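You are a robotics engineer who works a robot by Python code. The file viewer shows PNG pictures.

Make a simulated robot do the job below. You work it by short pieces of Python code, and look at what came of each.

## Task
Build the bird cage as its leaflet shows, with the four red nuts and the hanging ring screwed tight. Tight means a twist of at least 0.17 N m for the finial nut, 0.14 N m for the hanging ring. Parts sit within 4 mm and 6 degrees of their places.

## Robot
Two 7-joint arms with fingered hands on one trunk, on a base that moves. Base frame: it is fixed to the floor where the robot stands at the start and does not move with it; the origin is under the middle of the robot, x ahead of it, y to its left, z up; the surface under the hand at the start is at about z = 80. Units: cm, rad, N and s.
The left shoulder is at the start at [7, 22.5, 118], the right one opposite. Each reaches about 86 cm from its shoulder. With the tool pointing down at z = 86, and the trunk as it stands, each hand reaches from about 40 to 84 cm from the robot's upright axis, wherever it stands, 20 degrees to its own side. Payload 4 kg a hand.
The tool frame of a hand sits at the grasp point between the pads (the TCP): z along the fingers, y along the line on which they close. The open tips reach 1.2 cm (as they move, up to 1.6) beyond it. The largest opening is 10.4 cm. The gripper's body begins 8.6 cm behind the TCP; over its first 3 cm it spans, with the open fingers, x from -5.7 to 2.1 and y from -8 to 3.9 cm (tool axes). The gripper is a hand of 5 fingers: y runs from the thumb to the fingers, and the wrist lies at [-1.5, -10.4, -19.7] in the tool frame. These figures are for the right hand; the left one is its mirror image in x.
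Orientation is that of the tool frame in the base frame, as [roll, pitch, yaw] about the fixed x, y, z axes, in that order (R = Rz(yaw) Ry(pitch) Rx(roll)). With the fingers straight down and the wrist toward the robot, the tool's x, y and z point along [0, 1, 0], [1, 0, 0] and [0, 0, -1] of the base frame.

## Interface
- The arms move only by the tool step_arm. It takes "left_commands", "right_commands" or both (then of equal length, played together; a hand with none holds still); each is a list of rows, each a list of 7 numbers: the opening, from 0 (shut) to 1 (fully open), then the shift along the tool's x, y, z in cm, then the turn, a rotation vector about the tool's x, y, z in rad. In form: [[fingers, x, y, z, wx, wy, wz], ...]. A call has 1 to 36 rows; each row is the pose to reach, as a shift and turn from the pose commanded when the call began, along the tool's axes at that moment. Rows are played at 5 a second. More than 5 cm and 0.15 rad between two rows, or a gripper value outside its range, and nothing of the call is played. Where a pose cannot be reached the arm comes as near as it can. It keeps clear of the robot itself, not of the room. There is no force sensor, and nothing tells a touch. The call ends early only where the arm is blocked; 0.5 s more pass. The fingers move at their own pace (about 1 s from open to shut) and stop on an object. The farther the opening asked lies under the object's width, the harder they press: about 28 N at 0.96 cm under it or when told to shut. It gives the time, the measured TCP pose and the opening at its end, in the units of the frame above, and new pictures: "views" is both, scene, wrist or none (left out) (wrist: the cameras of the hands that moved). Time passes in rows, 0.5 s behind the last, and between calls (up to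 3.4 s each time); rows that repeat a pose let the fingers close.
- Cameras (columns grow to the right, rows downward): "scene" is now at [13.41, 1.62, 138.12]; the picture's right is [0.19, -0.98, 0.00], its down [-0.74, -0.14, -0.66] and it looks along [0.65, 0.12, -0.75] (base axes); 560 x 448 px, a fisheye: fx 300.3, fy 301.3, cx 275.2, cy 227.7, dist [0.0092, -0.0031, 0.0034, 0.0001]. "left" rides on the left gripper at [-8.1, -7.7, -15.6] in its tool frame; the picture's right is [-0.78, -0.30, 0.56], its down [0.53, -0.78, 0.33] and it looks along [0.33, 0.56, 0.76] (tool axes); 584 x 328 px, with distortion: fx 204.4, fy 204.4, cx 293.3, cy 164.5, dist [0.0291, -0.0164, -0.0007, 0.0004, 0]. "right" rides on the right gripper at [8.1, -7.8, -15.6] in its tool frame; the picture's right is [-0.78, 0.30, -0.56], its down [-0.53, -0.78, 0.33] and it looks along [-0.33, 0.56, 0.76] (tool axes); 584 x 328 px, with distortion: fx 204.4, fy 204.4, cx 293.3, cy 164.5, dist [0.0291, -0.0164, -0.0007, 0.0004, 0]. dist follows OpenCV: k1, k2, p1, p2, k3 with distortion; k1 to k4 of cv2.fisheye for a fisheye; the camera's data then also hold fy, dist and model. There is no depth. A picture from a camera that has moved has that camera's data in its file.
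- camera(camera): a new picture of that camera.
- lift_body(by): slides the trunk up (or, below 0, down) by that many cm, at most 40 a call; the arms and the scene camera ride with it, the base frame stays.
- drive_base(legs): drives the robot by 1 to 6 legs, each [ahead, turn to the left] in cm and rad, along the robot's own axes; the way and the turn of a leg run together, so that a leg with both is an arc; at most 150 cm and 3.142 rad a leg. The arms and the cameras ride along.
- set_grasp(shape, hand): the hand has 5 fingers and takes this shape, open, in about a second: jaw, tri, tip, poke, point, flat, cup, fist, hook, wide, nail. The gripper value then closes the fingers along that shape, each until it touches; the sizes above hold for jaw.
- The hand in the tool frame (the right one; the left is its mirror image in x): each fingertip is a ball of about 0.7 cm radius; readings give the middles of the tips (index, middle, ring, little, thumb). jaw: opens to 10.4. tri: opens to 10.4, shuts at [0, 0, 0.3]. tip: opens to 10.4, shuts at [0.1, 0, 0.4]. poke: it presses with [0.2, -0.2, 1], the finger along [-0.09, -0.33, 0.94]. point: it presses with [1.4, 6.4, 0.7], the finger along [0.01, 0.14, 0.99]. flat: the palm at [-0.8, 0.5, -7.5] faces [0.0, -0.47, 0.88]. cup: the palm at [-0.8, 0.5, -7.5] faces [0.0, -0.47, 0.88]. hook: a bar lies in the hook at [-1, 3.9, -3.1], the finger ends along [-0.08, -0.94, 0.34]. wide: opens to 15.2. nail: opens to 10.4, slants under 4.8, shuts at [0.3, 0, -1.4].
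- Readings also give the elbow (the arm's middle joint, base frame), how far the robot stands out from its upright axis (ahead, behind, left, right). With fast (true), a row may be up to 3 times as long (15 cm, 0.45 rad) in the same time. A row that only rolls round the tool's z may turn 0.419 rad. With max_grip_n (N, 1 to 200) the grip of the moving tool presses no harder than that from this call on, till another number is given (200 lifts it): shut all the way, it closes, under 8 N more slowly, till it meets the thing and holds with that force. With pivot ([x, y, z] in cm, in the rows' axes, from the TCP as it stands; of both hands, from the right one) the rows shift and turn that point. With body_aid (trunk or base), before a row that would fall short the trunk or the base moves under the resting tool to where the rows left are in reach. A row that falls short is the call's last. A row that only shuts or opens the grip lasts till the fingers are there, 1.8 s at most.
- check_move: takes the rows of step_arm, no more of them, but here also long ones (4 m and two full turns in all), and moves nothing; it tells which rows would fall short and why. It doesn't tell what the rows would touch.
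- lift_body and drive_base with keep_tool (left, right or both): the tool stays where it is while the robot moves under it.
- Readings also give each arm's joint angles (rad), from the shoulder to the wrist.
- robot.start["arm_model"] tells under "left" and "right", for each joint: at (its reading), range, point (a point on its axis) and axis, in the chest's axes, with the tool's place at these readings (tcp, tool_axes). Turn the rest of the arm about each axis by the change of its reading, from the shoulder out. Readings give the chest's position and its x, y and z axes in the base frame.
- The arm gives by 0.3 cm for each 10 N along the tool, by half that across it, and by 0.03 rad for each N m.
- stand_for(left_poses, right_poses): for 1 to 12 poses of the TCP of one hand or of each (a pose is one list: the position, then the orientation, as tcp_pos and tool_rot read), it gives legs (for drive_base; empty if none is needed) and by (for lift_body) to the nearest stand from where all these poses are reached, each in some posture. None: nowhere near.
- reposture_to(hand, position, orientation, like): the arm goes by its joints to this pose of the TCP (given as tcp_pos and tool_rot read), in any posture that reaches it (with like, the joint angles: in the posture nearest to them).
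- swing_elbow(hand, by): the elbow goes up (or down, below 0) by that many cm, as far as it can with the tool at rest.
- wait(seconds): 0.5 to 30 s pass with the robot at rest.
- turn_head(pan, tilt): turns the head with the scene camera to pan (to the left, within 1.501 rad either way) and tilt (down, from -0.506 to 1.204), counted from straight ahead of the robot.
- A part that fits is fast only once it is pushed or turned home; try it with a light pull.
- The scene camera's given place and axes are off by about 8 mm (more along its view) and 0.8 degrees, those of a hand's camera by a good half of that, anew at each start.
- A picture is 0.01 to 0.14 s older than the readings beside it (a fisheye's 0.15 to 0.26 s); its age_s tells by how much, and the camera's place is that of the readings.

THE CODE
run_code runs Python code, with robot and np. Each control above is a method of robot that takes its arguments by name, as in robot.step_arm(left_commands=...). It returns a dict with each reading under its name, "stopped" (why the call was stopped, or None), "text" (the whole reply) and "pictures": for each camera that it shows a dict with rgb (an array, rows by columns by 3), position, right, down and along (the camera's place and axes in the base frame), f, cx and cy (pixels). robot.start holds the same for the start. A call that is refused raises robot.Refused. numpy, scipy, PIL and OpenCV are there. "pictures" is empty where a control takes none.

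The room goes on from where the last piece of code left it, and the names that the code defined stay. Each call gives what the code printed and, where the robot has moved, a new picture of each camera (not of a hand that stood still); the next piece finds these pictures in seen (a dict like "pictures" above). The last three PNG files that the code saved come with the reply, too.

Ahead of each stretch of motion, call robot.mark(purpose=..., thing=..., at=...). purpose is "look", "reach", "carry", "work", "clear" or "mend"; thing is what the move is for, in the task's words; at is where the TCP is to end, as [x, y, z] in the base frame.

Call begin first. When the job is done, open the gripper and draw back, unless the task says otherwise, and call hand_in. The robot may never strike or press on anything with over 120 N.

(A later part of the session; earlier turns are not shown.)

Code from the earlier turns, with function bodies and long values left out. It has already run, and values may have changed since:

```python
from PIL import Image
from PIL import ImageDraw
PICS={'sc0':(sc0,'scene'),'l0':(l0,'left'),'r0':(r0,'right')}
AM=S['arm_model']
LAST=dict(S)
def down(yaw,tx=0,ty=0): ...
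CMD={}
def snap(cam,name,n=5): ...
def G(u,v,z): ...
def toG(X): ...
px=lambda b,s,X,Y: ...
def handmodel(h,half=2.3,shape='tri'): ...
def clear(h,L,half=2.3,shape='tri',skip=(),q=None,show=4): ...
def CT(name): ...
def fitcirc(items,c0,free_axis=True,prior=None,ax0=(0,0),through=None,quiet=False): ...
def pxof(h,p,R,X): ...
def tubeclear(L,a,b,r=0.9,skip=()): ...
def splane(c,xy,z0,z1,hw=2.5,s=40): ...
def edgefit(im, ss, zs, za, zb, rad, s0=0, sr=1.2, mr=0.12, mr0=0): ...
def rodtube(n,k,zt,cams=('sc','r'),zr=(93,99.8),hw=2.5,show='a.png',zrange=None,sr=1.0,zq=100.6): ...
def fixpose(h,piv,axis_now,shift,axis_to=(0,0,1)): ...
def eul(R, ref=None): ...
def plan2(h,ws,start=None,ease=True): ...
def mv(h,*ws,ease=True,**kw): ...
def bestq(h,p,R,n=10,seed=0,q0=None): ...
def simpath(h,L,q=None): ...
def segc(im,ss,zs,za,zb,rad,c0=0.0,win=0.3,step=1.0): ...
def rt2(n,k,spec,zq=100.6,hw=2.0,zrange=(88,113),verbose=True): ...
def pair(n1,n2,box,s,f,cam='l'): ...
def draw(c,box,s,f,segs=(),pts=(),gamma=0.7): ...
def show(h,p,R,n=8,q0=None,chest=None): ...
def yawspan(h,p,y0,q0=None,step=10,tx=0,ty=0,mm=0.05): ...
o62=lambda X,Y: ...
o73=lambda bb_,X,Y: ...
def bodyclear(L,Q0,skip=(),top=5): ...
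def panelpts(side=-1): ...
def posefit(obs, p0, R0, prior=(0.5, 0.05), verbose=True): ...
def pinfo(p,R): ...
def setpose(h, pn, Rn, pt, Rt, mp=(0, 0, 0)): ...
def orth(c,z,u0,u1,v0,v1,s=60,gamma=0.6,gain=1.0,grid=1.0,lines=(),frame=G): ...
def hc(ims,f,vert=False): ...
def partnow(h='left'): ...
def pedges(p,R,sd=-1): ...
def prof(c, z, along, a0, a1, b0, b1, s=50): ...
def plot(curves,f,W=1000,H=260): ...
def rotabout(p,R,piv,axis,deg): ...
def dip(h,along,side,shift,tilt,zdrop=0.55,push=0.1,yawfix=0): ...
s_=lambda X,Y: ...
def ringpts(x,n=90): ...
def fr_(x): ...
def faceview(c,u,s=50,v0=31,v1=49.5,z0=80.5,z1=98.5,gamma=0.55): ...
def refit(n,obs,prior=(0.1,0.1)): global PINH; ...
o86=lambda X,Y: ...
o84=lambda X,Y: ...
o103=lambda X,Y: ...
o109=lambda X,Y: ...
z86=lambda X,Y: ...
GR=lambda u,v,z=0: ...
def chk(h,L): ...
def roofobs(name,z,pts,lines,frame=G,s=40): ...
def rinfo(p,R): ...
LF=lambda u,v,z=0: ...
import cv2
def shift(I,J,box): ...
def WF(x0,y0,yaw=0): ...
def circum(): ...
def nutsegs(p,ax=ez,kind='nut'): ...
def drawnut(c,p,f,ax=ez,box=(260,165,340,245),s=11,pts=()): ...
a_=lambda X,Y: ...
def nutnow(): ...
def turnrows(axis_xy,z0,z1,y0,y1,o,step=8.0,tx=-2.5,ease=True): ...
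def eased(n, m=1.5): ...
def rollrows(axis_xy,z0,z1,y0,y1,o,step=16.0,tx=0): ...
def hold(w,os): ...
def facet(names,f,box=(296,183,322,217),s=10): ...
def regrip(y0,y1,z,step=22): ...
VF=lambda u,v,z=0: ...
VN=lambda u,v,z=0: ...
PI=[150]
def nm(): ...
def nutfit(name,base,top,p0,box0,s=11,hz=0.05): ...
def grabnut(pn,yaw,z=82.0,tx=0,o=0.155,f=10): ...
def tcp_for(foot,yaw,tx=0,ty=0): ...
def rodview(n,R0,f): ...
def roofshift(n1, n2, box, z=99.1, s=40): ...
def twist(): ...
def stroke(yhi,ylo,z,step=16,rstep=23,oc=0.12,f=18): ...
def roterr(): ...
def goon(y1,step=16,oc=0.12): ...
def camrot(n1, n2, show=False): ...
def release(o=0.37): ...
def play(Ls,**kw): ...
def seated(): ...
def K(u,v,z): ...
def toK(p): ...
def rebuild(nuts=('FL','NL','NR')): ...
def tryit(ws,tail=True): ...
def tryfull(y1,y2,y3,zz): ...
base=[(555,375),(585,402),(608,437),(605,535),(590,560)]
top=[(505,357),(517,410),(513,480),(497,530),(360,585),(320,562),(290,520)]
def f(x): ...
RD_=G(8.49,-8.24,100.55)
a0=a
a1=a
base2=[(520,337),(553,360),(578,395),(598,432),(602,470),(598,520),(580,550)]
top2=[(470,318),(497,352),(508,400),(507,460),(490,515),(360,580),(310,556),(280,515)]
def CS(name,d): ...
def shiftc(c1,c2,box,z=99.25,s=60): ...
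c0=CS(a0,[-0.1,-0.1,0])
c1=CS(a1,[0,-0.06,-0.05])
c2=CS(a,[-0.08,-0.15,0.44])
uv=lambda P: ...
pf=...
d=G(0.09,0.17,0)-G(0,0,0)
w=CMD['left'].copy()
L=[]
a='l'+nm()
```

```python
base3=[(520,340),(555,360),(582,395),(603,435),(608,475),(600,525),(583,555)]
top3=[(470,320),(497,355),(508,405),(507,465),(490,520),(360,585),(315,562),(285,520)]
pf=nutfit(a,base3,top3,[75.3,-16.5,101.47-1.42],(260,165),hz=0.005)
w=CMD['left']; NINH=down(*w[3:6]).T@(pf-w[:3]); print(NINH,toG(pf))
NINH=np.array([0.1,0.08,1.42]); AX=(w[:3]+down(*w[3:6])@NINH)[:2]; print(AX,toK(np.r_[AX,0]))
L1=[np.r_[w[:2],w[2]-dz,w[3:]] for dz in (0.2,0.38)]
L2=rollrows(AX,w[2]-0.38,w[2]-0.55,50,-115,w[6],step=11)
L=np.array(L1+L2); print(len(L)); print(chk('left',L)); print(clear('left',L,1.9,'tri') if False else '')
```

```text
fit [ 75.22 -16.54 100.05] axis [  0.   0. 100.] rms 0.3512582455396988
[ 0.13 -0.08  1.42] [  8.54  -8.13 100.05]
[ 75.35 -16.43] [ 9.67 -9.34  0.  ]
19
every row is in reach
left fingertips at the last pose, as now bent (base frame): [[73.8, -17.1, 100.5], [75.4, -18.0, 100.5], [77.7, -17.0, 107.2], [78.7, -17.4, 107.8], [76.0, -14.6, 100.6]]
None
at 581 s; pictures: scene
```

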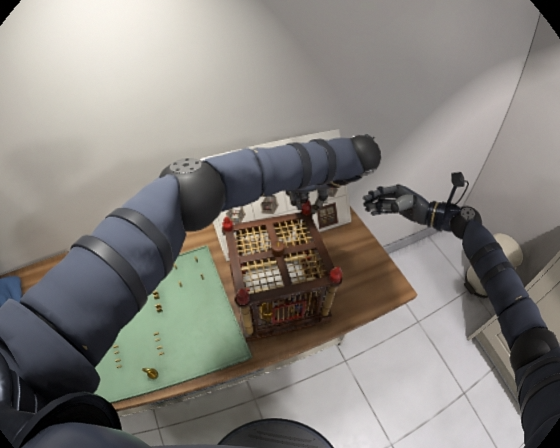

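```python
NINH=np.array([0.1,-0.03,1.42]); AX=(w[:3]+down(*w[3:6])@NINH)[:2]; print(AX)
L2=rollrows(AX,w[2]-0.38,w[2]-0.55,50,-115,w[6],step=11)
L=np.array(L1+L2)
```

```text
[ 75.28 -16.51]
at 581 s; pictures: none, as the robot has not moved
```

```python
clear('left',L,1.8,'tri',skip=('nutFR','discFR','roof'),show=6)
# distance to the parked right hand
hr=handmodel('right',1.0,'jaw'); wr=CMD['right']; XR=hr[:,:3]@down(*wr[3:6]).T+wr[:3]
hl=handmodel('left',1.8,'tri'); dm=[]
for x in L:
    XL=hl[:,:3]@down(*x[3:6]).T+x[:3]; D=np.linalg.norm(XL[:,None]-XR[None],axis=2)-hl[:,3][:,None]-hr[:,3][None]; dm.append(D.min().round(1))
print(dm)
```

```text
ik err 0.0 margin 0.25 q [ 1.3   0.17 -1.26  0.62  1.84 -1.34 -1.37] elbow [ 56.67  11.52 123.38] [('tubeFR', 1.6, 18, (0.0, -2.0, 0.0)), ('wall', 2.5, 11, (0.0, -2.0, 0.0)), ('boss', 7.7, 10, (0.0, -5.0, -6.0)), ('nutFL', 11.8, 2, (5.0, 3.0, -4.0)), ('nutNR', 12.5, 6, (0.0, -5.0, -7.0)), ('discFL', 12.7, 2, (5.0, 3.0, -4.0))]
[np.float64(7.2), np.float64(7.1), np.float64(7.4), np.float64(8.1), np.float64(8.8), np.float64(8.9), np.float64(9.5), np.float64(10.5), np.float64(10.8), np.float64(10.3), np.float64(9.9), np.float64(9.4), np.float64(9.0), np.float64(8.8), np.float64(8.6), np.float64(8.6), np.float64(8.7), np.float64(8.7), np.float64(8.6)]
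at 581 s; pictures: none, as the robot has not moved
```

```python
robot.mark(purpose='work',thing='red nut',at=list(L[-1][:3].round(2)))
play({'left':L},max_grip_n=10)
a3=a; a='l'+nm(); snap('left',a); print(a,circum(),twist())
draw(CT(a),(260,165,340,245),11,'d3.png',[],[],gamma=0.6)
```

```text
left t 585.0 cmd [  75.17  -16.5   100.92 -115.      0.      0.      0.15] | err [-0.12 -0.28  0.03] rot [-0.2  -0.22 -0.15] open 1.82 q [ 1.33  0.17 -1.37  0.63  1.94 -1.31 -1.39] elb [56.75, 11.78, 124.14]
l198 (array([ 0.14, -0.12]), 1.72, [[-0.84, 1.3, 0.39], [0.81, 1.47, 0.42], [0.02, -1.84, 0.34]]) -0.03
at 585 s; pictures: scene, left, d3.png
```

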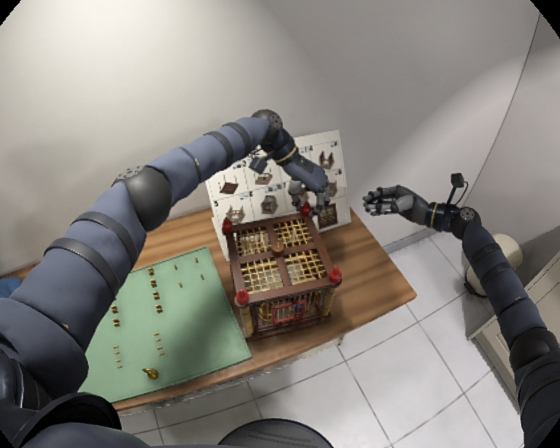

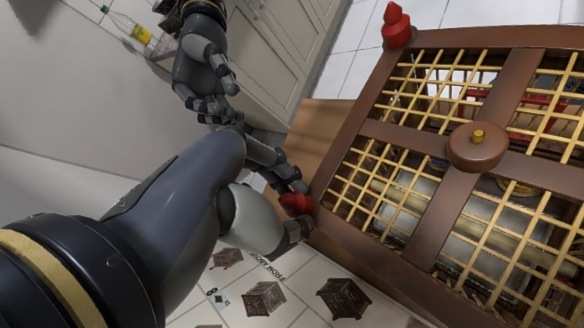

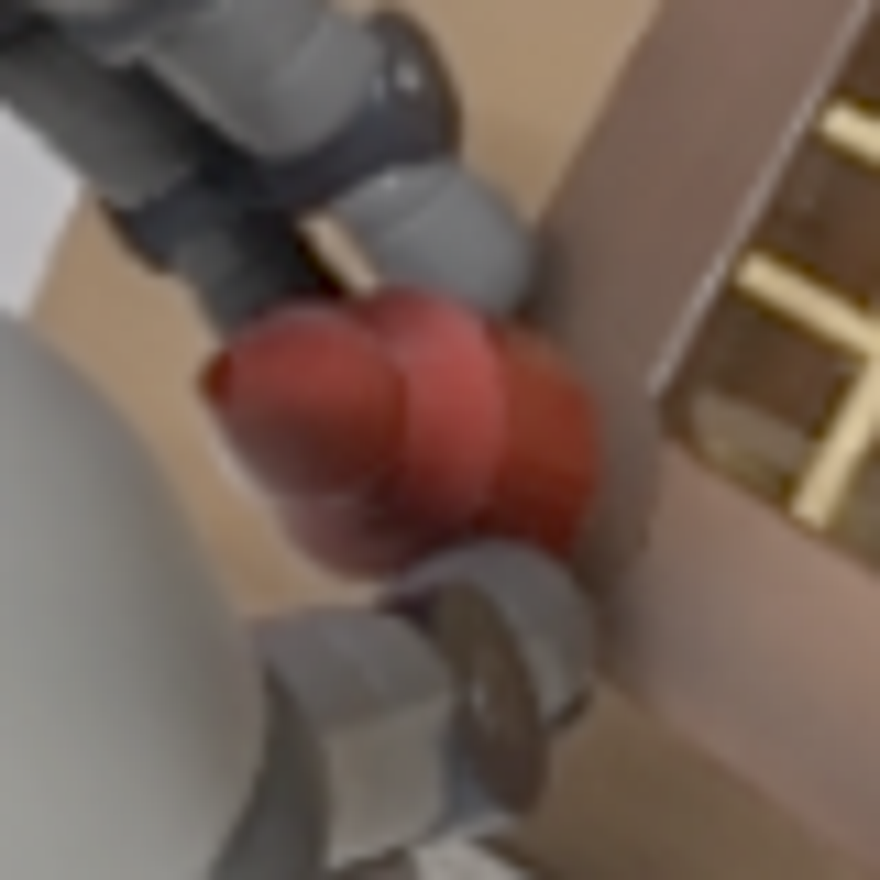

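```python
AX=np.array([75.25,-16.6]); NINH=np.array([0.12,0.05,1.2])
print(LAST["left joints allow a turn about the tool's z of"], AM['left']['range'])
def stroke2(yhi,ylo,z0,z1,step=16,rstep=23,oc=0.135,f=14):
    y=CMD['left'][3]
    Lr=hold(CMD['left'],[0.36])+rollrows(AX,CMD['left'][2],z0,y,yhi,0.39,step=rstep); Lr+=hold(Lr[-1],[oc])
    Lt=rollrows(AX,z0,z0,yhi,ylo,oc,step=step)
    for i,x in enumerate(Lt): x[2]=z0+(z1-z0)*min(1,(i+1)/3)
    play({'left':np.array(Lr+Lt)},max_grip_n=f); a='l'+nm(); snap('left',a); print(a,'twist',twist(),roterr(),circum()); return a
a=stroke2(50,-115,100.82,100.6,rstep=21)
draw(CT(a),(260,165,340,245),11,'d3.png',[],[],gamma=0.6)
```

```text
[0.175, -3.142] [[-1.15192, 2.96706], [-0.40143, 2.56563], [-2.56563, 2.56563], [0.03491, 2.51327], [-2.86234, 2.86234], [-2.00713, 2.00713], [-3.00197, 3.00197]]
left t 592.1 cmd [  75.16  -16.5   100.6  -115.      0.      0.      0.14] | err [-0.24 -0.06  0.12] rot [ 0.03 -0.14 -0.27] open 1.83 q [ 1.33  0.17 -1.36  0.62  1.93 -1.32 -1.38] elb [56.57, 11.74, 123.61]
l199 twist 0.18 -0.27 (array([0.03, 0.04]), 1.63, [[-0.89, 1.39, 0.27], [0.88, 1.43, 0.39], [-0.19, -1.57, 0.17]])
at 592 s; pictures: scene, d3.png
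```

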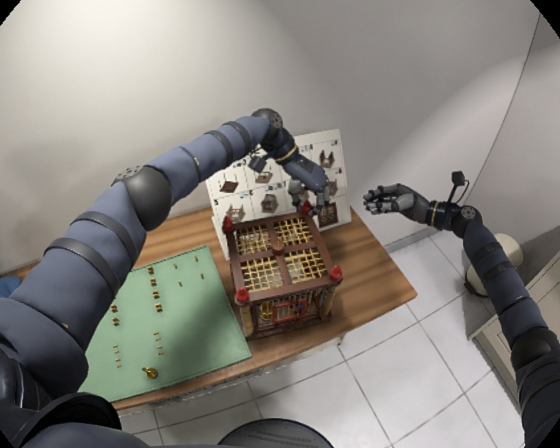

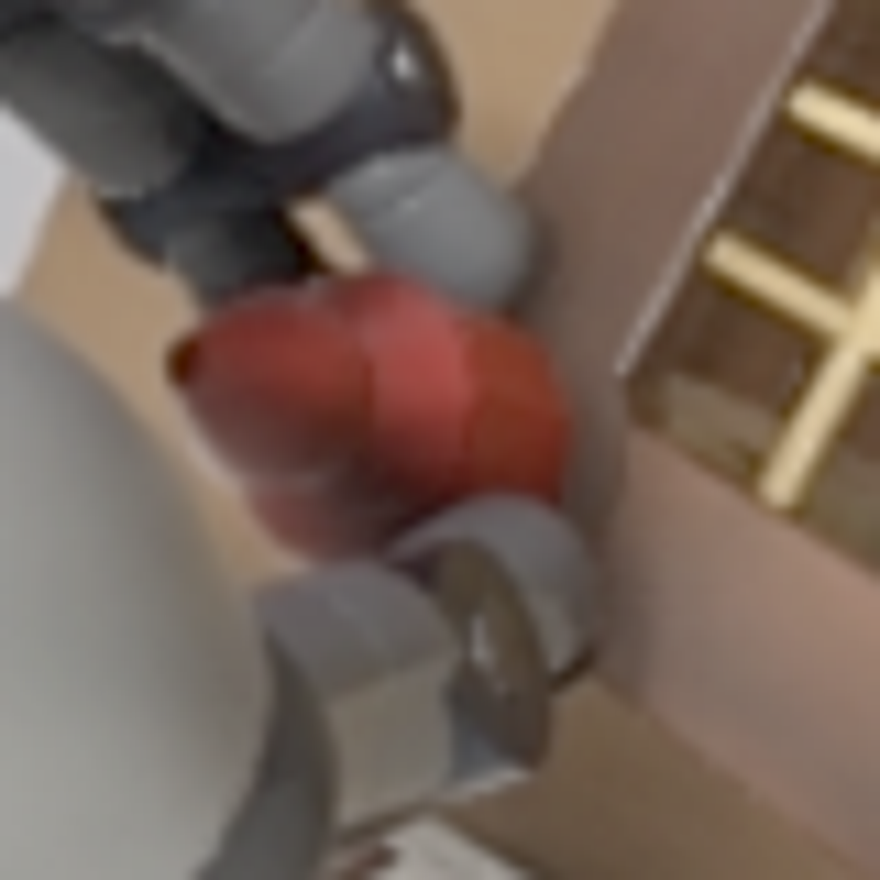

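```python
def inpinch():
    c_,r_,T=circum(); return LAST['left_opening']>1.62 and abs(c_[0])<0.4 and abs(c_[1])<0.45
for i in range(3):
    a=stroke2(50,-115,100.65,100.6,rstep=21)
    if twist()>0.35 or not inpinch(): print('check'); break
draw(CT(a),(260,165,340,245),11,'d3.png',[],[],gamma=0.6)
```

```text
left t 599.0 cmd [  75.16  -16.5   100.6  -115.      0.      0.      0.14] | err [-0.02 -0.1   0.04] rot [-0.25 -0.33  0.25] open 1.59 q [ 1.32  0.18 -1.36  0.63  1.93 -1.3  -1.38] elb [57.21, 11.74, 124.15]
l200 twist 0.07 0.25 (array([0.19, 0.05]), 1.56, [[-0.77, 1.28, 0.27], [0.91, 1.44, 0.3], [0.0, -1.5, 0.33]])
check
at 599 s; pictures: scene, d3.png
```

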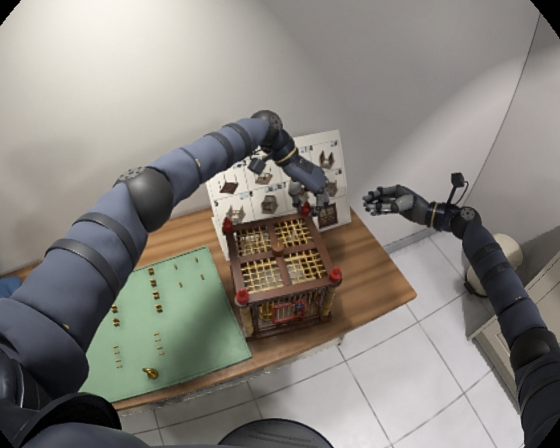

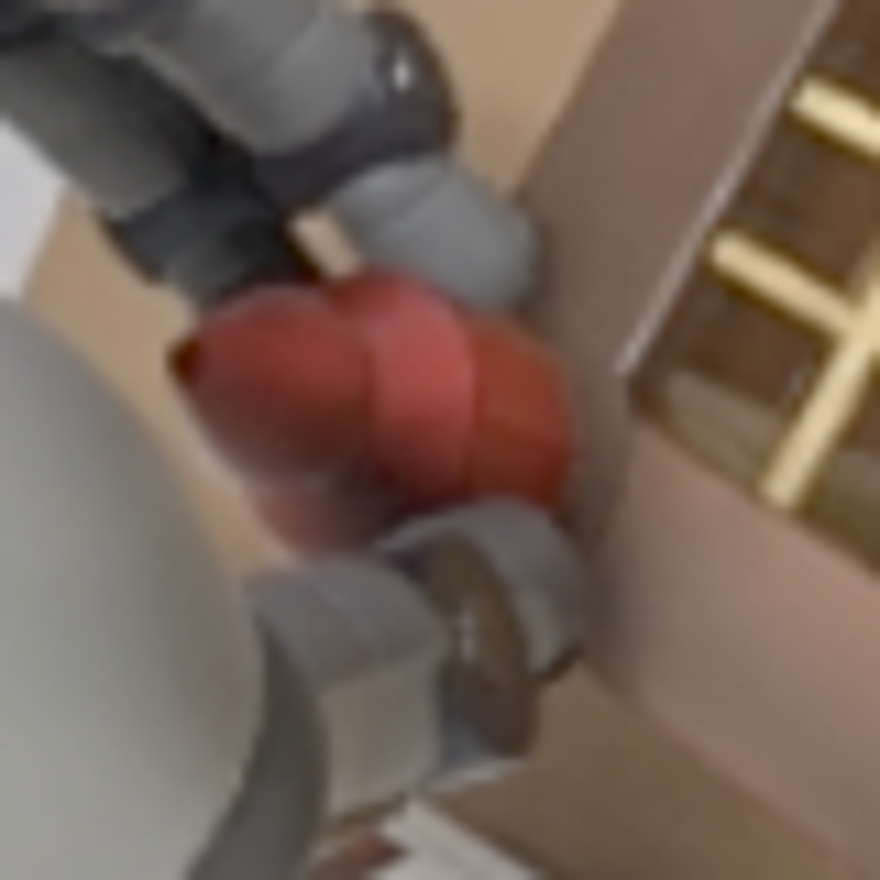

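```python
def redc(n):
    im=PICS[n][0]['rgb'].astype(float)[175:235,262:330]; m=(im[...,0]>1.7*im[...,1])&(im[...,0]>1.7*im[...,2])&(im[...,0]>35)&(im[...,1]<1.5*im[...,2]+8)
    ys,xs=np.nonzero(m); return np.round([xs.mean()+262,ys.mean()+175,m.sum()],1)
for n in ('l198','l199','l200'): print(redc(n))
def inpinch(n): r=redc(n); return abs(r[0]-295)<4.5 and abs(r[1]-202)<4.5
for i in range(2):
    a=stroke2(50,-115,100.62,100.58,rstep=21); print(redc(a))
    if twist()>0.35 or not inpinch(a): print('check'); break
draw(CT(a),(260,165,340,245),11,'d3.png',[],[],gamma=0.6)
```

```text
[298.2 201.8 624. ]
[295.5 200.  615. ]
[297.2 199.7 651. ]
left t 607.0 cmd [  75.16  -16.5   100.58 -115.      0.      0.      0.14] | err [ 0.03 -0.01 -0.01] rot [-0.06  0.09  0.25] open 1.15 q [ 1.33  0.17 -1.38  0.62  1.95 -1.31 -1.39] elb [56.78, 11.32, 124.13]
l201 twist -0.02 0.25 (array([-0.07,  0.04]), 1.54, [[-0.93, 1.32, 0.39], [0.9, 1.24, 0.37], [0.0, -1.5, 0.33]])
[297.3 199.6 599. ]
left t 614.7 cmd [  75.16  -16.5   100.58 -115.      0.      0.      0.14] | err [-0.1  -0.16  0.01] rot [ 0.14 -0.19 -0.1 ] open 1.35 q [ 1.32  0.17 -1.35  0.62  1.92 -1.31 -1.39] elb [56.61, 11.24, 124.01]
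l202 twist -0.02 -0.1 (array([-0.07,  0.04]), 1.54, [[-0.93, 1.32, 0.39], [0.9, 1.24, 0.37], [0.0, -1.5, 0.33]])
[298.1 200.  607. ]
at 615 s; pictures: scene, left, d3.png
```

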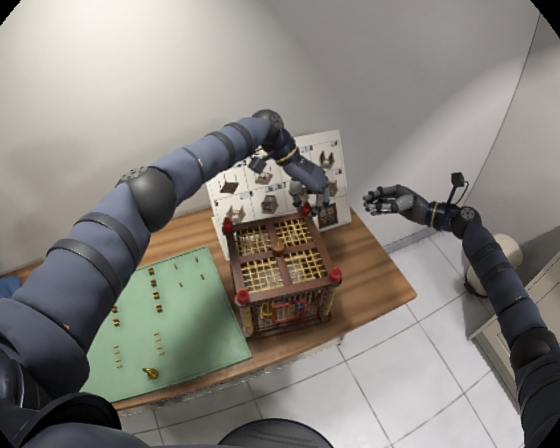

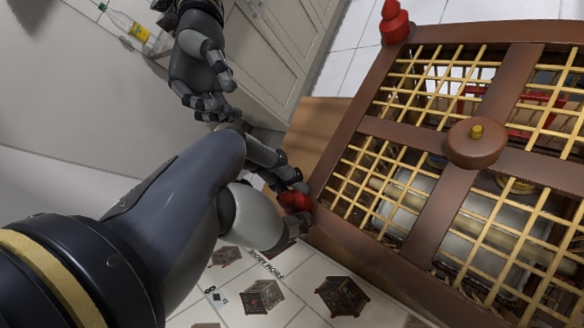

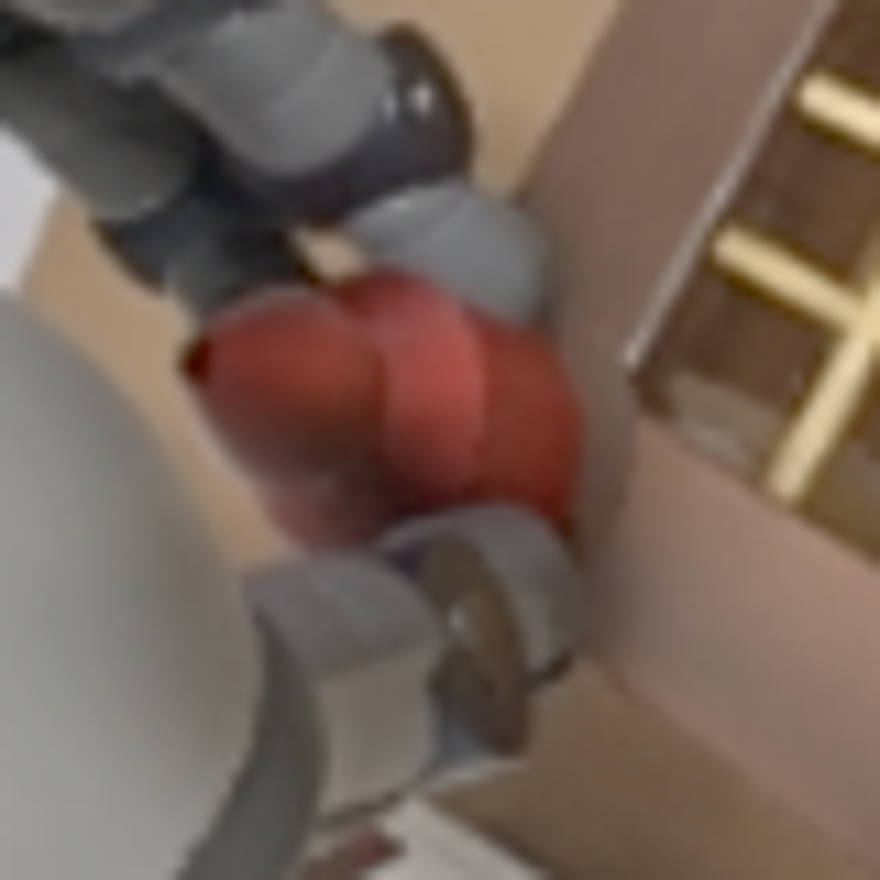

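```python
def balls(n,tips):
    c=CT(n); w=PICS[n][0]['cmd']['left']; R=down(*w[3:6]); S=[]
    for t in tips:
        p=w[:3]+R@np.array(t); d=p-c['position']; d/=np.linalg.norm(d); e1=np.cross(d,[0,0,1]); e1/=np.linalg.norm(e1); e2=np.cross(d,e1)
        P=[p+0.7*(np.cos(x)*e1+np.sin(x)*e2) for x in np.linspace(0,2*np.pi,25)]; S+=[(P[i],P[i+1],'lime') for i in range(0,24,2)]
    return S
ims=[]
for n,tips in (('l198',[[-0.84, 1.3, 0.39], [0.81, 1.47, 0.42], [0.02, -1.84, 0.34]]),('l199',[[-0.89, 1.39, 0.27], [0.88, 1.43, 0.39], [-0.19, -1.57, 0.17]]),('l201',[[-0.93, 1.32, 0.39], [0.9, 1.24, 0.37], [0.0, -1.5, 0.33]]),('l202',[[-0.93, 1.32, 0.39], [0.9, 1.24, 0.37], [0.0, -1.5, 0.33]])):
    draw(CT(n),(268,172,328,232),8,'t_%s.png'%n,balls(n,tips),[],gamma=0.55); ims.append(Image.open('t_%s.png'%n))
W=Image.new('RGB',(960,960))
for i,im in enumerate(ims): W.paste(im,((i%2)*480,(i//2)*480))
W.save('d1.png')
print([k for k in PICS if k.startswith('l1')][-60:])
```

```text
['l139', 'l140', 'l141', 'l142', 'l143', 'l144', 'l145', 'l146', 'l147', 'l148', 'l149', 'l151', 'l152', 'l153', 'l154', 'l155', 'l156', 'l157', 'l158', 'l159', 'l160', 'l161', 'l162', 'l163', 'l164', 'l165', 'l166', 'l167', 'l168', 'l169', 'l170', 'l171', 'l172', 'l173', 'l174', 'l175', 'l176', 'l177', 'l178', 'l179', 'l180', 'l181', 'l182', 'l183', 'l184', 'l185', 'l186', 'l187', 'l188', 'l189', 'l190', 'l191', 'l192', 'l193', 'l194', 'l195', 'l196', 'l197', 'l198', 'l199']
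at 615 s; pictures: t_l201.png, t_l202.png, d1.png
```

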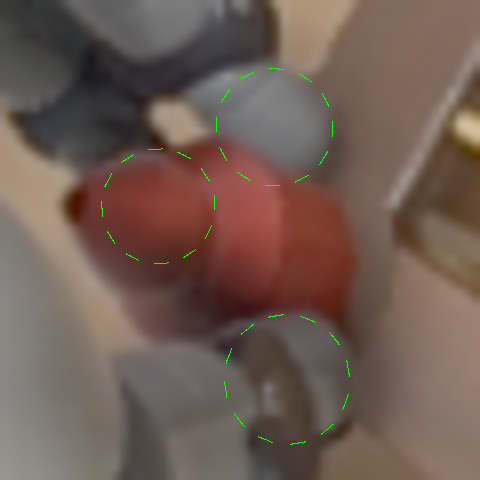

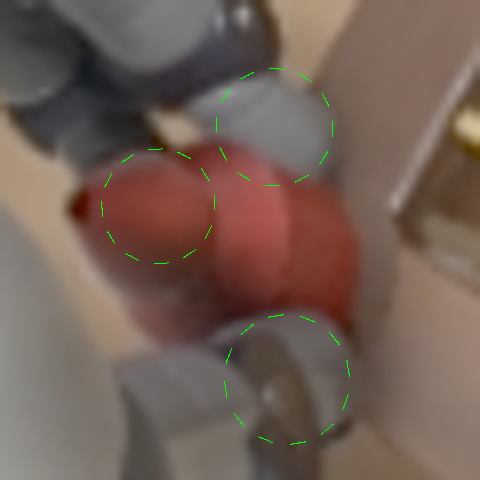

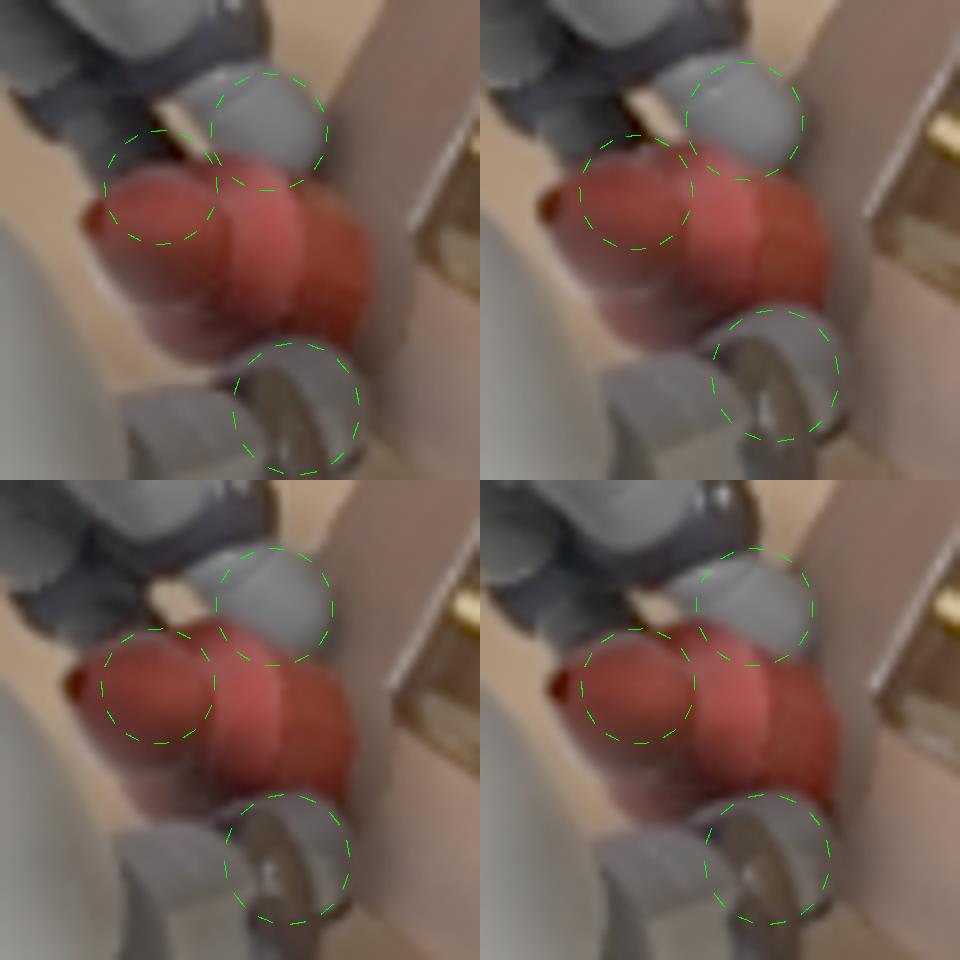

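```python
print(type(PICS['l199']),len(PICS['l199']),PICS['l199'][0].keys(), type(PICS['l199'][1]))
print(PICS['l199'][1] if not isinstance(PICS['l199'][1],dict) else PICS['l199'][1].keys())
names=[k for k in PICS if k.startswith('l') and k[1:].isdigit() and 125<=int(k[1:])<=202]
for n in names:
    w=PICS[n][0]['cmd']['left']; print(n,np.round(w[[0,1,2,3,6]],2),redc(n) if True else '')
```

```text
<class 'tuple'> 2 dict_keys(['position', 'right', 'down', 'along', 'f', 'cx', 'cy', 'fy', 'dist', 'model', 'age_s', 'rgb', 'cmd', 'read']) <class 'str'>
left
l125 [44.95 40.85 82.   20.    0.16] [294.5 200.9 638. ]
l126 [ 70.21   0.12 104.31  75.     0.16] [295.1 202.3 567. ]
l127 [ 70.19   0.19 102.06  75.     0.16] [296.9 203.1 596. ]
l128 [ 70.28   0.08 101.36  75.     0.16] [296.7 203.3 597. ]
l129 [ 70.02   0.26 101.11 -45.     0.16] [298.1 201.9 667. ]
l130 [  70.16    0.48  100.69 -109.      0.16] [296.5 199.6 615. ]
l131 [  70.36    0.44  100.69 -175.      0.16] [294.9 200.3 588. ]
l132 [  70.36    0.44  100.69 -175.      0.33] [294.6 201.9 744. ]
l133 [ 70.28   0.13 100.65  75.     0.16] [293. 202. 631.]
l134 [  70.33    0.43  100.55 -175.      0.16] [294.8 200.9 613. ]
l135 [  70.33    0.43  100.55 -175.      0.39] [294.2 201.8 745. ]
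l136 [ 70.36   0.08 100.45  75.     0.16] [291.8 201.7 617. ]
l137 [ 70.04   0.14 100.37 -15.     0.16] [294.2 201.4 678. ]
l138 [ 70.08   0.43 100.32 -95.     0.16] [293.6 199.9 649. ]
l139 [  70.37    0.45  100.3  -175.      0.16] [294.1 200.  643. ]
l140 [  70.37    0.45  100.45 -175.      0.39] [293.8 201.2 754. ]
l141 [ 70.07   0.42 100.45 -85.     0.39] [295.4 201.  737. ]
l142 [ 70.07   0.42 100.45 -85.     0.12] [294.3 199.6 657. ]
l143 [  70.12    0.46  100.45 -103.      0.12] [294.  198.7 616. ]
l144 [  70.18    0.48  100.45 -121.      0.12] [294.8 199.4 515. ]
l145 [  70.24    0.49  100.45 -139.      0.12] [295.6 198.8 546. ]
l146 [  70.24    0.49  100.8  -139.      0.12] [295.7 199.1 564. ]
l147 [  70.37    0.43  100.45 -180.      0.12] [295.  200.2 648. ]
l148 [  70.32    0.46  100.42 -162.      0.12] [293.9 201.2 525. ]
l149 [  70.37    0.43  100.42 -180.      0.12] [293.5 201.2 573. ]
l151 [  70.32    0.46  100.52 -164.      0.12] [296.9 199.6 586. ]
l152 [  70.37    0.42  100.52 -182.      0.12] [296.3 200.1 604. ]
l153 [ 70.08   0.42 100.52 -88.     0.12] [292.9 201.3 563. ]
l154 [  70.32    0.46  100.52 -164.      0.12] [292.1 201.2 389. ]
l155 [  70.37    0.42  100.52 -182.      0.12] [291.8 201.  439. ]
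l156 [ 70.37   0.42 100.52 178.     0.39] [296.7 204.8 764. ]
l157 [ 70.37   0.42 105.3  178.     0.39] [316.7 212.4 487. ]
l158 [  45.46   18.8    86.4  -160.      0.39] [318.5 211.8 386. ]
l159 [  45.6    18.92   82.   -160.      0.16] [292.5 201.1 328. ]
l160 [ 52.54  -5.9  104.4   35.     0.16] [299.  201.6 348. ]
l161 [ 52.46  -6.11 102.05  35.     0.16] [297.1 202.1 468. ]
l162 [ 52.47  -6.08 100.9   35.     0.16] [297.9 201.7 398. ]
l163 [  52.58   -6.1   100.67 -255.      0.16] [293.4 201.3 509. ]
l164 [  52.58   -6.1   100.58 -255.      0.12] [292.8 200.5 512. ]
l165 [  52.58   -6.1   100.58 -255.      0.12] [295.2 199.5 519. ]
l166 [  52.64   -6.02  100.52 -255.      0.12] [295.4 200.7 487. ]
l167 [  52.45   -5.76  100.5  -130.      0.12] [293.4 201.9 336. ]
l168 [  52.64   -6.02  100.5  -255.      0.12] [293.8 201.1 481. ]
l169 [ 52.31  -5.86 100.5  -75.     0.12] [302.2 195.1 541. ]
l170 [  52.56   -5.78  100.5  -165.      0.12] [298.  200.2 214. ]
l171 [  52.56   -5.78  100.5  -165.      0.37] [297.8 203.3 664. ]
l172 [  52.54   -5.64  100.5  -125.      0.  ] [295.5 202.6 317. ]
l173 [  52.57   -5.63  100.5  -137.      0.  ] [297.7 201.4 220. ]
l174 [  52.61   -5.64  100.5  -151.      0.  ] [292.4 202.8 205. ]
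l175 [  52.61   -5.64  100.5  -151.      0.37] [294.9 204.1 584. ]
l176 [  43.4    48.95   86.4  -105.      0.39] [319.2 206.7 388. ]
l177 [  42.91   48.78   82.5  -105.      0.37] [297.9 204.9 551. ]
l178 [  43.05   48.93   82.   -118.      0.16] [295.3 200.7 592. ]
l179 [ 58.86 -23.9  104.4   55.     0.16] [296.4 201.3 588. ]
l180 [ 58.86 -23.97 102.12  52.     0.16] [298.7 200.2 616. ]
l181 [ 58.87 -23.91 101.15  52.     0.16] [298.4 200.  604. ]
l182 [  59.02  -23.77  100.72 -180.      0.16] [295.7 200.2 618. ]
l183 [  59.02  -23.77  101.07 -180.      0.16] [296.1 199.9 625. ]
l184 [  59.05  -23.74  100.68 -182.      0.14] [294.3 199.2 594. ]
l185 [  59.05  -23.74  100.65 -182.      0.14] [294.1 199.6 545. ]
l186 [  59.05  -23.74  100.62 -182.      0.14] [294.7 199.5 548. ]
l187 [  59.05  -23.74  100.58 -182.      0.14] [293.8 199.3 535. ]
l188 [  59.05  -23.74  100.55 -182.      0.14] [323.7 205.7 285. ]
code323:3: RuntimeWarning: Mean of empty slice.
  ys,xs=np.nonzero(m); return np.round([xs.mean()+262,ys.mean()+175,m.sum()],1)
numpy/_core/_methods.py:144: RuntimeWarning: invalid value encountered in scalar divide
  ret = ret.dtype.type(ret / rcount)
l189 [ 58.74 -23.77 100.52 -66.     0.14] [nan nan  0.]
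l190 [  58.88  -23.67  100.52 -124.      0.14] [nan nan  0.]
l191 [  59.05  -23.74  100.52 -182.      0.14] [nan nan  0.]
l192 [ 39.37  30.73  86.38 -48.     0.39] [318.5 212.  381. ]
l193 [ 39.24  30.81  82.   -48.     0.16] [296.7 204.4 410. ]
l194 [ 75.17 -16.81 104.45  50.     0.16] [296.9 205.7 476. ]
l195 [ 75.39 -16.63 102.42  50.     0.16] [298.2 206.4 506. ]
l196 [ 75.34 -16.75 101.52  50.     0.16] [298.  206.7 517. ]
l197 [ 75.37 -16.56 101.47  50.     0.16] [298.  206.6 579. ]
l198 [  75.17  -16.5   100.92 -115.      0.16] [298.2 201.8 624. ]
l199 [  75.16  -16.5   100.6  -115.      0.14] [295.5 200.  615. ]
l200 [  75.16  -16.5   100.6  -115.      0.14] [297.2 199.7 651. ]
l201 [  75.16  -16.5   100.58 -115.      0.14] [297.3 199.6 599. ]
l202 [  75.16  -16.5   100.58 -115.      0.14] [298.1 200.  607. ]
at 615 s; pictures: none, as the robot has not moved
```

```python
def sheet(ns,f,box=(266,168,330,232),s=6,cols=4):
    ims=[]
    for n in ns:
        im=PICS[n][0]['rgb'][box[1]:box[3],box[0]:box[2]]; im=(255*(im/255.)**0.55).astype(np.uint8); im=Image.fromarray(cv2.resize(im,None,fx=s,fy=s,interpolation=cv2.INTER_CUBIC)); ImageDraw.Draw(im).text((4,4),n,fill='yellow'); ims.append(im)
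    w_,h_=ims[0].size; W=Image.new('RGB',(w_*cols,h_*((len(ims)+cols-1)//cols)))
    for i,im in enumerate(ims): W.paste(im,((i%cols)*w_,(i//cols)*h_))
    W.save(f)
sheet(['l131','l134','l139','l147','l164','l165','l184','l187','l199','l200','l201','l202'],'d1.png')
print(PICS['l187'][0]['read'])
```

```text
{'stopped': None, 'text': "time_s: 539.7\nleft_tcp_pos: [58.93, -23.76, 100.69]\nleft_tool_rot: [3.139, 0.001, -1.61]\nleft_opening: 1.37\nleft_shape: tri\nleft_fingertips: [[-0.83, 1.43, 0.4], [0.85, 1.45, 0.43], [2.53, -0.71, -5.58], [3.6, -0.81, -6.32], [0.06, -1.48, 0.27]]\nleft_joint angles: [1.379, -0.204, -1.585, 0.534, 2.004, -1.77, -2.114]\nleft_elbow: [52.44, -0.22, 125.02]\nright_tcp_pos: [70.94, -30.19, 105.62]\nright_tool_rot: [-2.473, -1.29, 0.784]\nright_opening: 1.08\nright_shape: jaw\nright_fingertips: [[0.67, 1.3, 0.41], [-1.11, 1.35, 0.46], [-2.7, 1.45, 0.04], [-4.21, 1.6, -1.17], [-0.03, -1.36, 0.35]]\nright_joint angles: [0.792, 0.546, -0.759, 1.129, -1.086, 0.829, -2.889]\nright_elbow: [27.69, -47.17, 111.8]\nleft joints allow a turn about the tool's z of: [0.175, -1.571]\ntrunk travel left (down, up): [-80.9, 13.1]\nrobot x, y, heading: [11.97, -2.0, -0.306]\nstands out: [70.8, 27.0, 30.8, 46.2]\nchest position: [11.71, -1.84, 131.22]\nchest axes: [[0.9542, -0.2991, 0.0003], [0.2991, 0.9542, 0.0002], [-0.0003, -0.0001, 1.0]]\nhead pan, tilt: [0.188, 0.846]", 'time_s': 539.7, 'left_tcp_pos': [58.93, -23.76, 100.69], 'left_tool_rot': [3.139, 0.001, -1.61], 'left_opening': 1.37, 'left_shape': 'tri', 'left_fingertips': [[-0.83, 1.43, 0.4], [0.85, 1.45, 0.43], [2.53, -0.71, -5.58], [3.6, -0.81, -6.32], [0.06, -1.48, 0.27]], 'left_joint angles': [1.379, -0.204, -1.585, 0.534, 2.004, -1.77, -2.114], 'left_elbow': [52.44, -0.22, 125.02], 'right_tcp_pos':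 [70.94, -30.19, 105.62], 'right_tool_rot': [-2.473, -1.29, 0.784], 'right_opening': 1.08, 'right_shape': 'jaw', 'right_fingertips': [[0.67, 1.3, 0.41], [-1.11, 1.35, 0.46], [-2.7, 1.45, 0.04], [-4.21, 1.6, -1.17], [-0.03, -1.36, 0.35]], 'right_joint angles': [0.792, 0.546, -0.759, 1.129, -1.086, 0.829, -2.889], 'right_elbow': [27.69, -47.17, 111.8], 'trunk travel left (down, up)': [-80.9, 13.1], 'robot x, y, heading': [11.97, -2.0, -0.306], 'stands out': [70.8, 27.0, 30.8, 46.2], 'chest position': [11.71, -1.84, 131.22], 'chest axes': [[0.9542, -0.2991, 0.0003], [0.2991, 0.9542, 0.0002], [-0.0003, -0.0001, 1.0]], 'head pan, tilt': [0.188, 0.846], 'pictures': {'scene': {'position': array([ 13.41,   1.62, 138.12]), 'right': array([ 0.19, -0.98,  0.  ]), 'down': array([-0.74, -0.14, -0.66]), 'along': array([ 0.65,  0.12, -0.75]), 'f': 300.3, 'cx': 275.2, 'cy': 227.7, 'fy': 301.3, 'dist': array([ 0.01, -0.  ,  0.  ,  0.  ]), 'model': 'fisheye', 'age_s': 0.228, 'rgb': array([[[0, 0, 0],
        [0, 0, 0],
        [0, 0, 0],
        ...,
        [0, 0, 0],
        [0, 0, 0],
        [0, 0, 0]],

       [[1, 0, 0],
        [0, 1, 0],
        [0, 0, 0],
        ...,
        [0, 0, 0],
        [0, 0, 0],
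        [0, 1, 0]],

       [[0, 0, 0],
        [0, 0, 0],
        [1, 1, 1],
        ...,
        [0, 0, 0],
        [0, 1, 0],
        [0, 1, 0]],

       ...,

       [[0, 0, 0],
        [0, 0, 0],
        [1, 0, 1],
        ...,
        [1, 0, 0],
        [0, 0, 0],
        [0, 0, 0]],

       [[0, 0, 0],
        [1, 1, 0],
        [0, 0, 0],
        ...,
        [1, 1, 0],
        [0, 1, 0],
        [2, 1, 1]],

       [[1, 0, 0],
        [2, 1, 1],
        [1, 0, 0],
        ...,
        [1, 2, 1],
        [0, 0, 0],
        [1, 0, 0]]], shape=(448, 560, 3), dtype=uint8)}, 'right': {'position': array([ 55.03,   1.22, 127.98]), 'right': array([ 0.3 , -0.78,  0.56]), 'down': array([-0.78, -0.53, -0.33]), 'along': array([ 0.56, -0.33, -0.76]), 'f': 204.4, 'cx': 293.3, 'cy': 164.5, 'fy': 204.4, 'dist': array([ 0.03, -0.02, -0.  ,  0.  ,  0.  ]), 'model': 'radial', 'age_s': 0.048, 'rgb': array([[[ 46,  25,  13],
        [ 45,  25,  13],
        [ 45,  25,  13],
        ...,
        [138, 132, 128],
        [138, 132, 127],
        [138, 133, 128]],

       [[ 46,  25,  13],
        [ 46,  25,  12],
        [ 46,  26,  13],
        ...,
        [139, 133, 128],
        [138, 132, 127],
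        [138, 133, 127]],

       [[ 48,  27,  13],
        [ 47,  26,  12],
        [ 48,  27,  14],
        ...,
        [139, 132, 127],
        [138, 132, 126],
        [139, 134, 127]],

       ...,

       [[131, 104,  79],
        [133, 104,  78],
        [136, 106,  79],
        ...,
        [173, 149,  90],
        [172, 149,  89],
        [173, 149,  90]],

       [[129, 110,  91],
        [130, 109,  90],
        [131, 108,  87],
        ...,
        [172, 148,  89],
        [173, 149,  91],
        [172, 149,  90]],

       [[140, 127, 115],
        [139, 125, 112],
        [136, 119, 105],
        ...,
        [170, 147,  89],
        [171, 149,  90],
        [172, 149,  90]]], shape=(328, 584, 3), dtype=uint8)}, 'left': {'position': array([ 43.18,  25.23, 124.88]), 'right': array([-0.3 , -0.78, -0.56]), 'down': array([-0.78,  0.54, -0.33]), 'along': array([ 0.56,  0.33, -0.76]), 'f': 204.4, 'cx': 293.3, 'cy': 164.5, 'fy': 204.4, 'dist': array([ 0.03, -0.02, -0.  ,  0.  ,  0.  ]), 'model': 'radial', 'age_s': 0.044, 'rgb': array([[[183, 181, 174],
        [185, 181, 175],
        [184, 180, 174],
        ...,
        [ 58,  36,  23],
        [ 58,  36,  24],
        [ 56,  34,  23]],

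       [[182, 179, 174],
        [182, 180, 174],
        [184, 181, 175],
        ...,
        [ 59,  36,  24],
        [ 57,  35,  24],
        [ 55,  34,  24]],

       [[183, 180, 176],
        [183, 181, 175],
        [184, 181, 175],
        ...,
        [ 60,  37,  25],
        [ 56,  35,  24],
        [ 55,  35,  26]],

       ...,

       [[ 35,  37,  43],
        [ 36,  38,  44],
        [ 34,  35,  42],
        ...,
        [ 60,  62,  66],
        [ 59,  61,  65],
        [ 60,  61,  66]],

       [[ 34,  37,  42],
        [ 35,  37,  43],
        [ 35,  36,  43],
        ...,
        [ 60,  62,  66],
        [ 61,  62,  66],
        [ 60,  62,  66]],

       [[ 34,  36,  42],
        [ 35,  37,  43],
        [ 33,  35,  41],
        ...,
        [ 60,  61,  65],
        [ 59,  60,  64],
        [ 59,  60,  65]]], shape=(328, 584, 3), dtype=uint8)}}, 'arm_model': {'left': {'at': [0.90478, 0.98192, -0.30281, 2.02999, 1.05453, -1.81567, 0.56217], 'range': [[-1.15192, 2.96706], [-0.40143, 2.56563], [-2.56563, 2.56563], [0.03491, 2.51327], [-2.86234, 2.86234], [-2.00713, 2.00713], [-3.00197, 3.00197]], 'point': [[6.98, 15.49, 0.01], [6.98, 22.49, 0.01], [11.3, 30.72, -3.38], [22.96, 49.6, -10.11], [29.49, 45.81, -3.38], [40.24, 34.91, 11.12], [43.55, 34.91, 6.73]], 'axis': [[0.0, -1.0, -0.0001], [0.6177, -0.0001, 0.7864], [-0.4368, -0.8316, 0.3429], [0.4401, -0.53, -0.7249], [-0.5097, 0.5171, -0.6876], [-0.4256, -0.8461, -0.3208], [-0.6018, -0.0001, 0.7986]], 'slides': [False, False, False, False, False, False, False], 'tcp': [50.68, 33.41, -8.61], 'tool_axes': [[-0.0001, 1.0, 0.0], [1.0, 0.0001, 0.0], [0.0, 0.0, -1.0]]}, 'right': {'at': [1.61809, 0.39375, -1.19677, 1.50587, -2.12564, 1.63747, -2.15374], 'range': [[-1.15192, 2.96706], [-0.40143, 2.56563], [-2.56563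, 2.56563], [0.03491, 2.51327], [-2.86234, 2.86234], [-2.00713, 2.00713], [-3.00197, 3.00197]], 'point': [[6.98, -15.51, 0.01], [6.98, -22.51, 0.01], [16.11, -26.31, 0.44], [38.1, -33.46, 2.21], [43.85, -26.07, 6.06], [52.25, -8.51, 14.16], [55.56, -8.51, 9.76]], 'axis': [[0.0, -1.0, -0.0001], [0.0475, 0.0001, -0.9989], [0.9224, -0.3837, 0.0438], [-0.1842, -0.3375, 0.9231], [0.3985, 0.8329, 0.384], [-0.6667, 0.5506, -0.5024], [0.6019, 0.0002, -0.7985]], 'slides': [False, False, False, False, False, False, False], 'tcp': [62.69, -7.01, -5.57], 'tool_axes': [[0.0, 1.0, 0.0002], [1.0, 0.0, 0.0001], [0.0001, 0.0002, -1.0]]}}, "left joints allow a turn about the tool's z of": [0.175, -1.571], "right joints allow a turn about the tool's z of": [1.571, 0.0], 'left hand out of reach, approached as far as the arm can': 'row 3 (row 3: joint 3, 5 at its end (1 is at the shoulder); short by 0.5 cm and 0.0 rad)'}
at 615 s; pictures: d1.png
```

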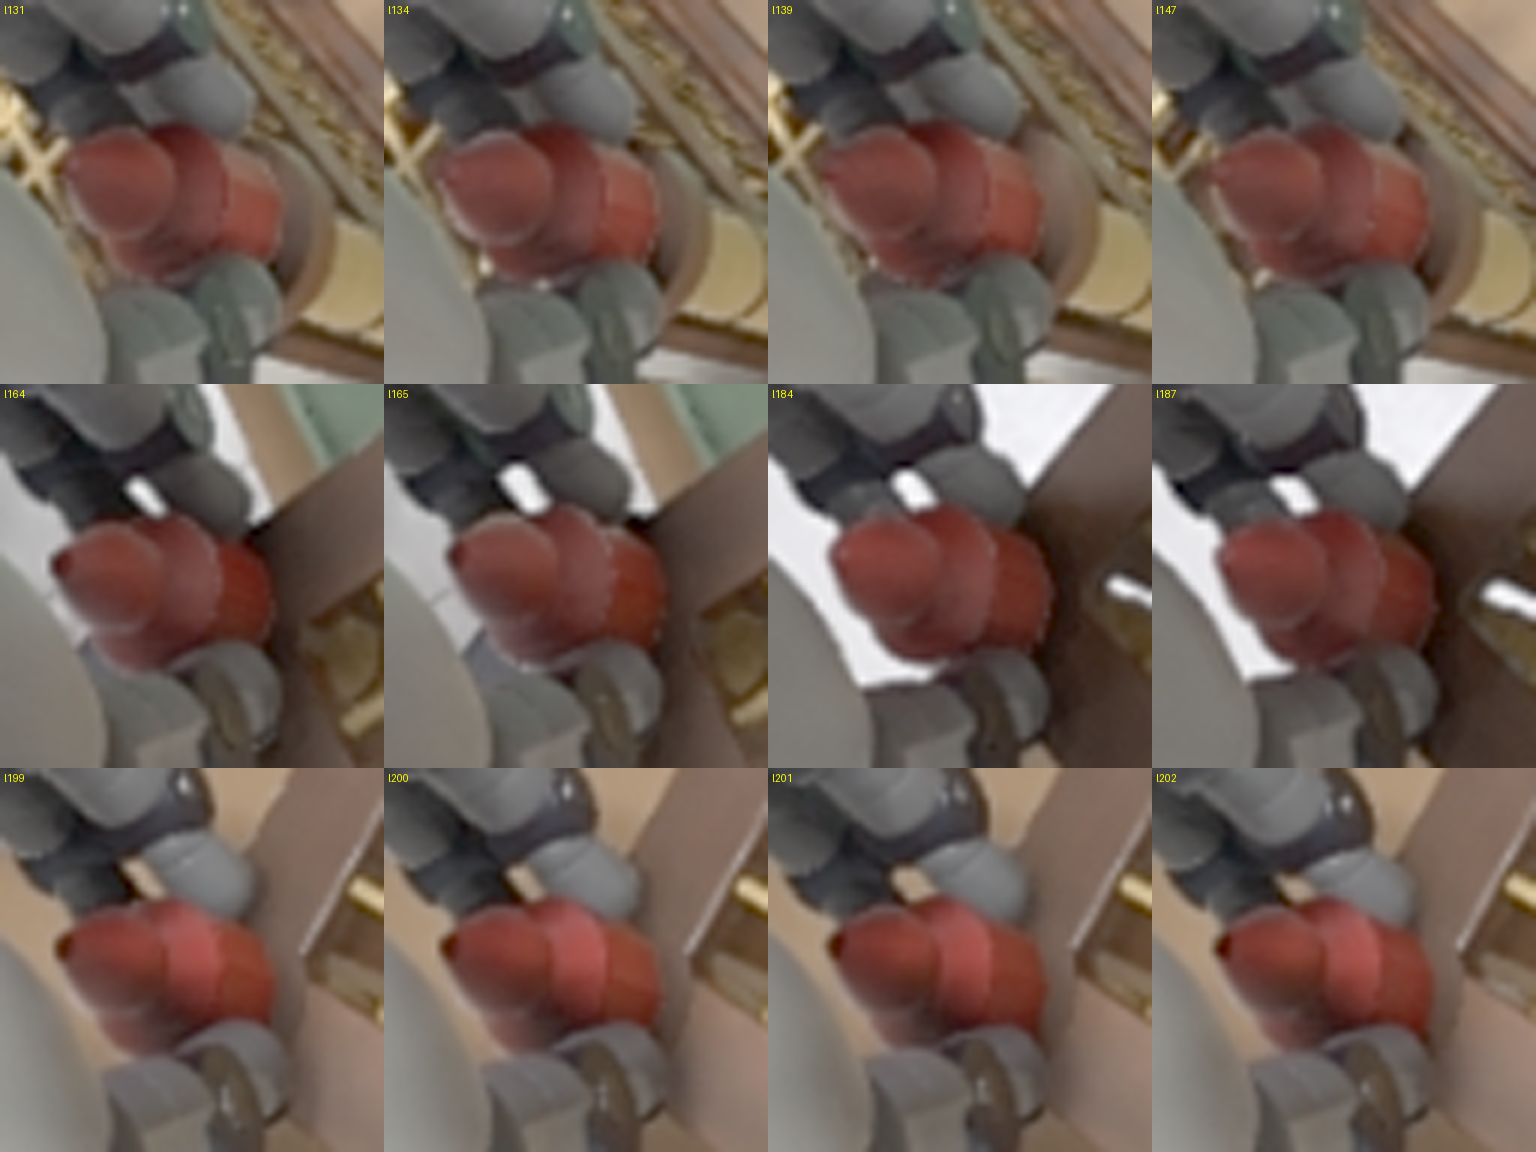

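```python
TOT=825
def parts(z,yhi=50,ylo=-115,n=3,oc=0.135,f=14,rstep=21,step=16):
    global TOT,a
    ys=np.linspace(yhi,ylo,n+1); y=CMD['left'][3]
    Lr=hold(CMD['left'],[0.36])+rollrows(AX,CMD['left'][2],z,y,yhi,0.39,step=rstep); Lr+=hold(Lr[-1],[oc])
    for i in range(n):
        Lt=turnrows(AX,z,z,ys[i],ys[i+1],oc,step=14,tx=0)
        play({'left':np.array((Lr if i==0 else [])+Lt)},max_grip_n=f); a='l'+nm(); snap('left',a); TOT+=ys[i]-ys[i+1]
        r=redc(a); print('  ',a,'tot',TOT,'twist',twist(),roterr(),circum()[2],r)
        if twist()>0.3 or not(abs(r[0]-296)<4.5 and abs(r[1]-202)<5): return True
    return False
for k in range(2):
    if parts(100.55): print('stop'); break
sheet(['l%d'%i for i in range(203,PI[0]+1)],'d1.png')
```

```text
left t 620.4 cmd [ 75.19 -16.72 100.55  -5.     0.     0.     0.14] | err [-0.21 -0.23 -0.05] rot [ 0.26 -0.34 -0.03] open 1.36 q [ 1.41  0.29 -1.66  1.38  0.78 -1.29  1.47] elb [57.78, 15.5, 125.36]
   l203 tot 880.0 twist 0.33 -0.03 [[-0.96, 1.06, 0.22], [0.97, 1.41, 0.39], [-0.32, -1.23, 0.17]] [293.9 201.5 542. ]
stop
at 622 s; pictures: scene, left, d1.png
```

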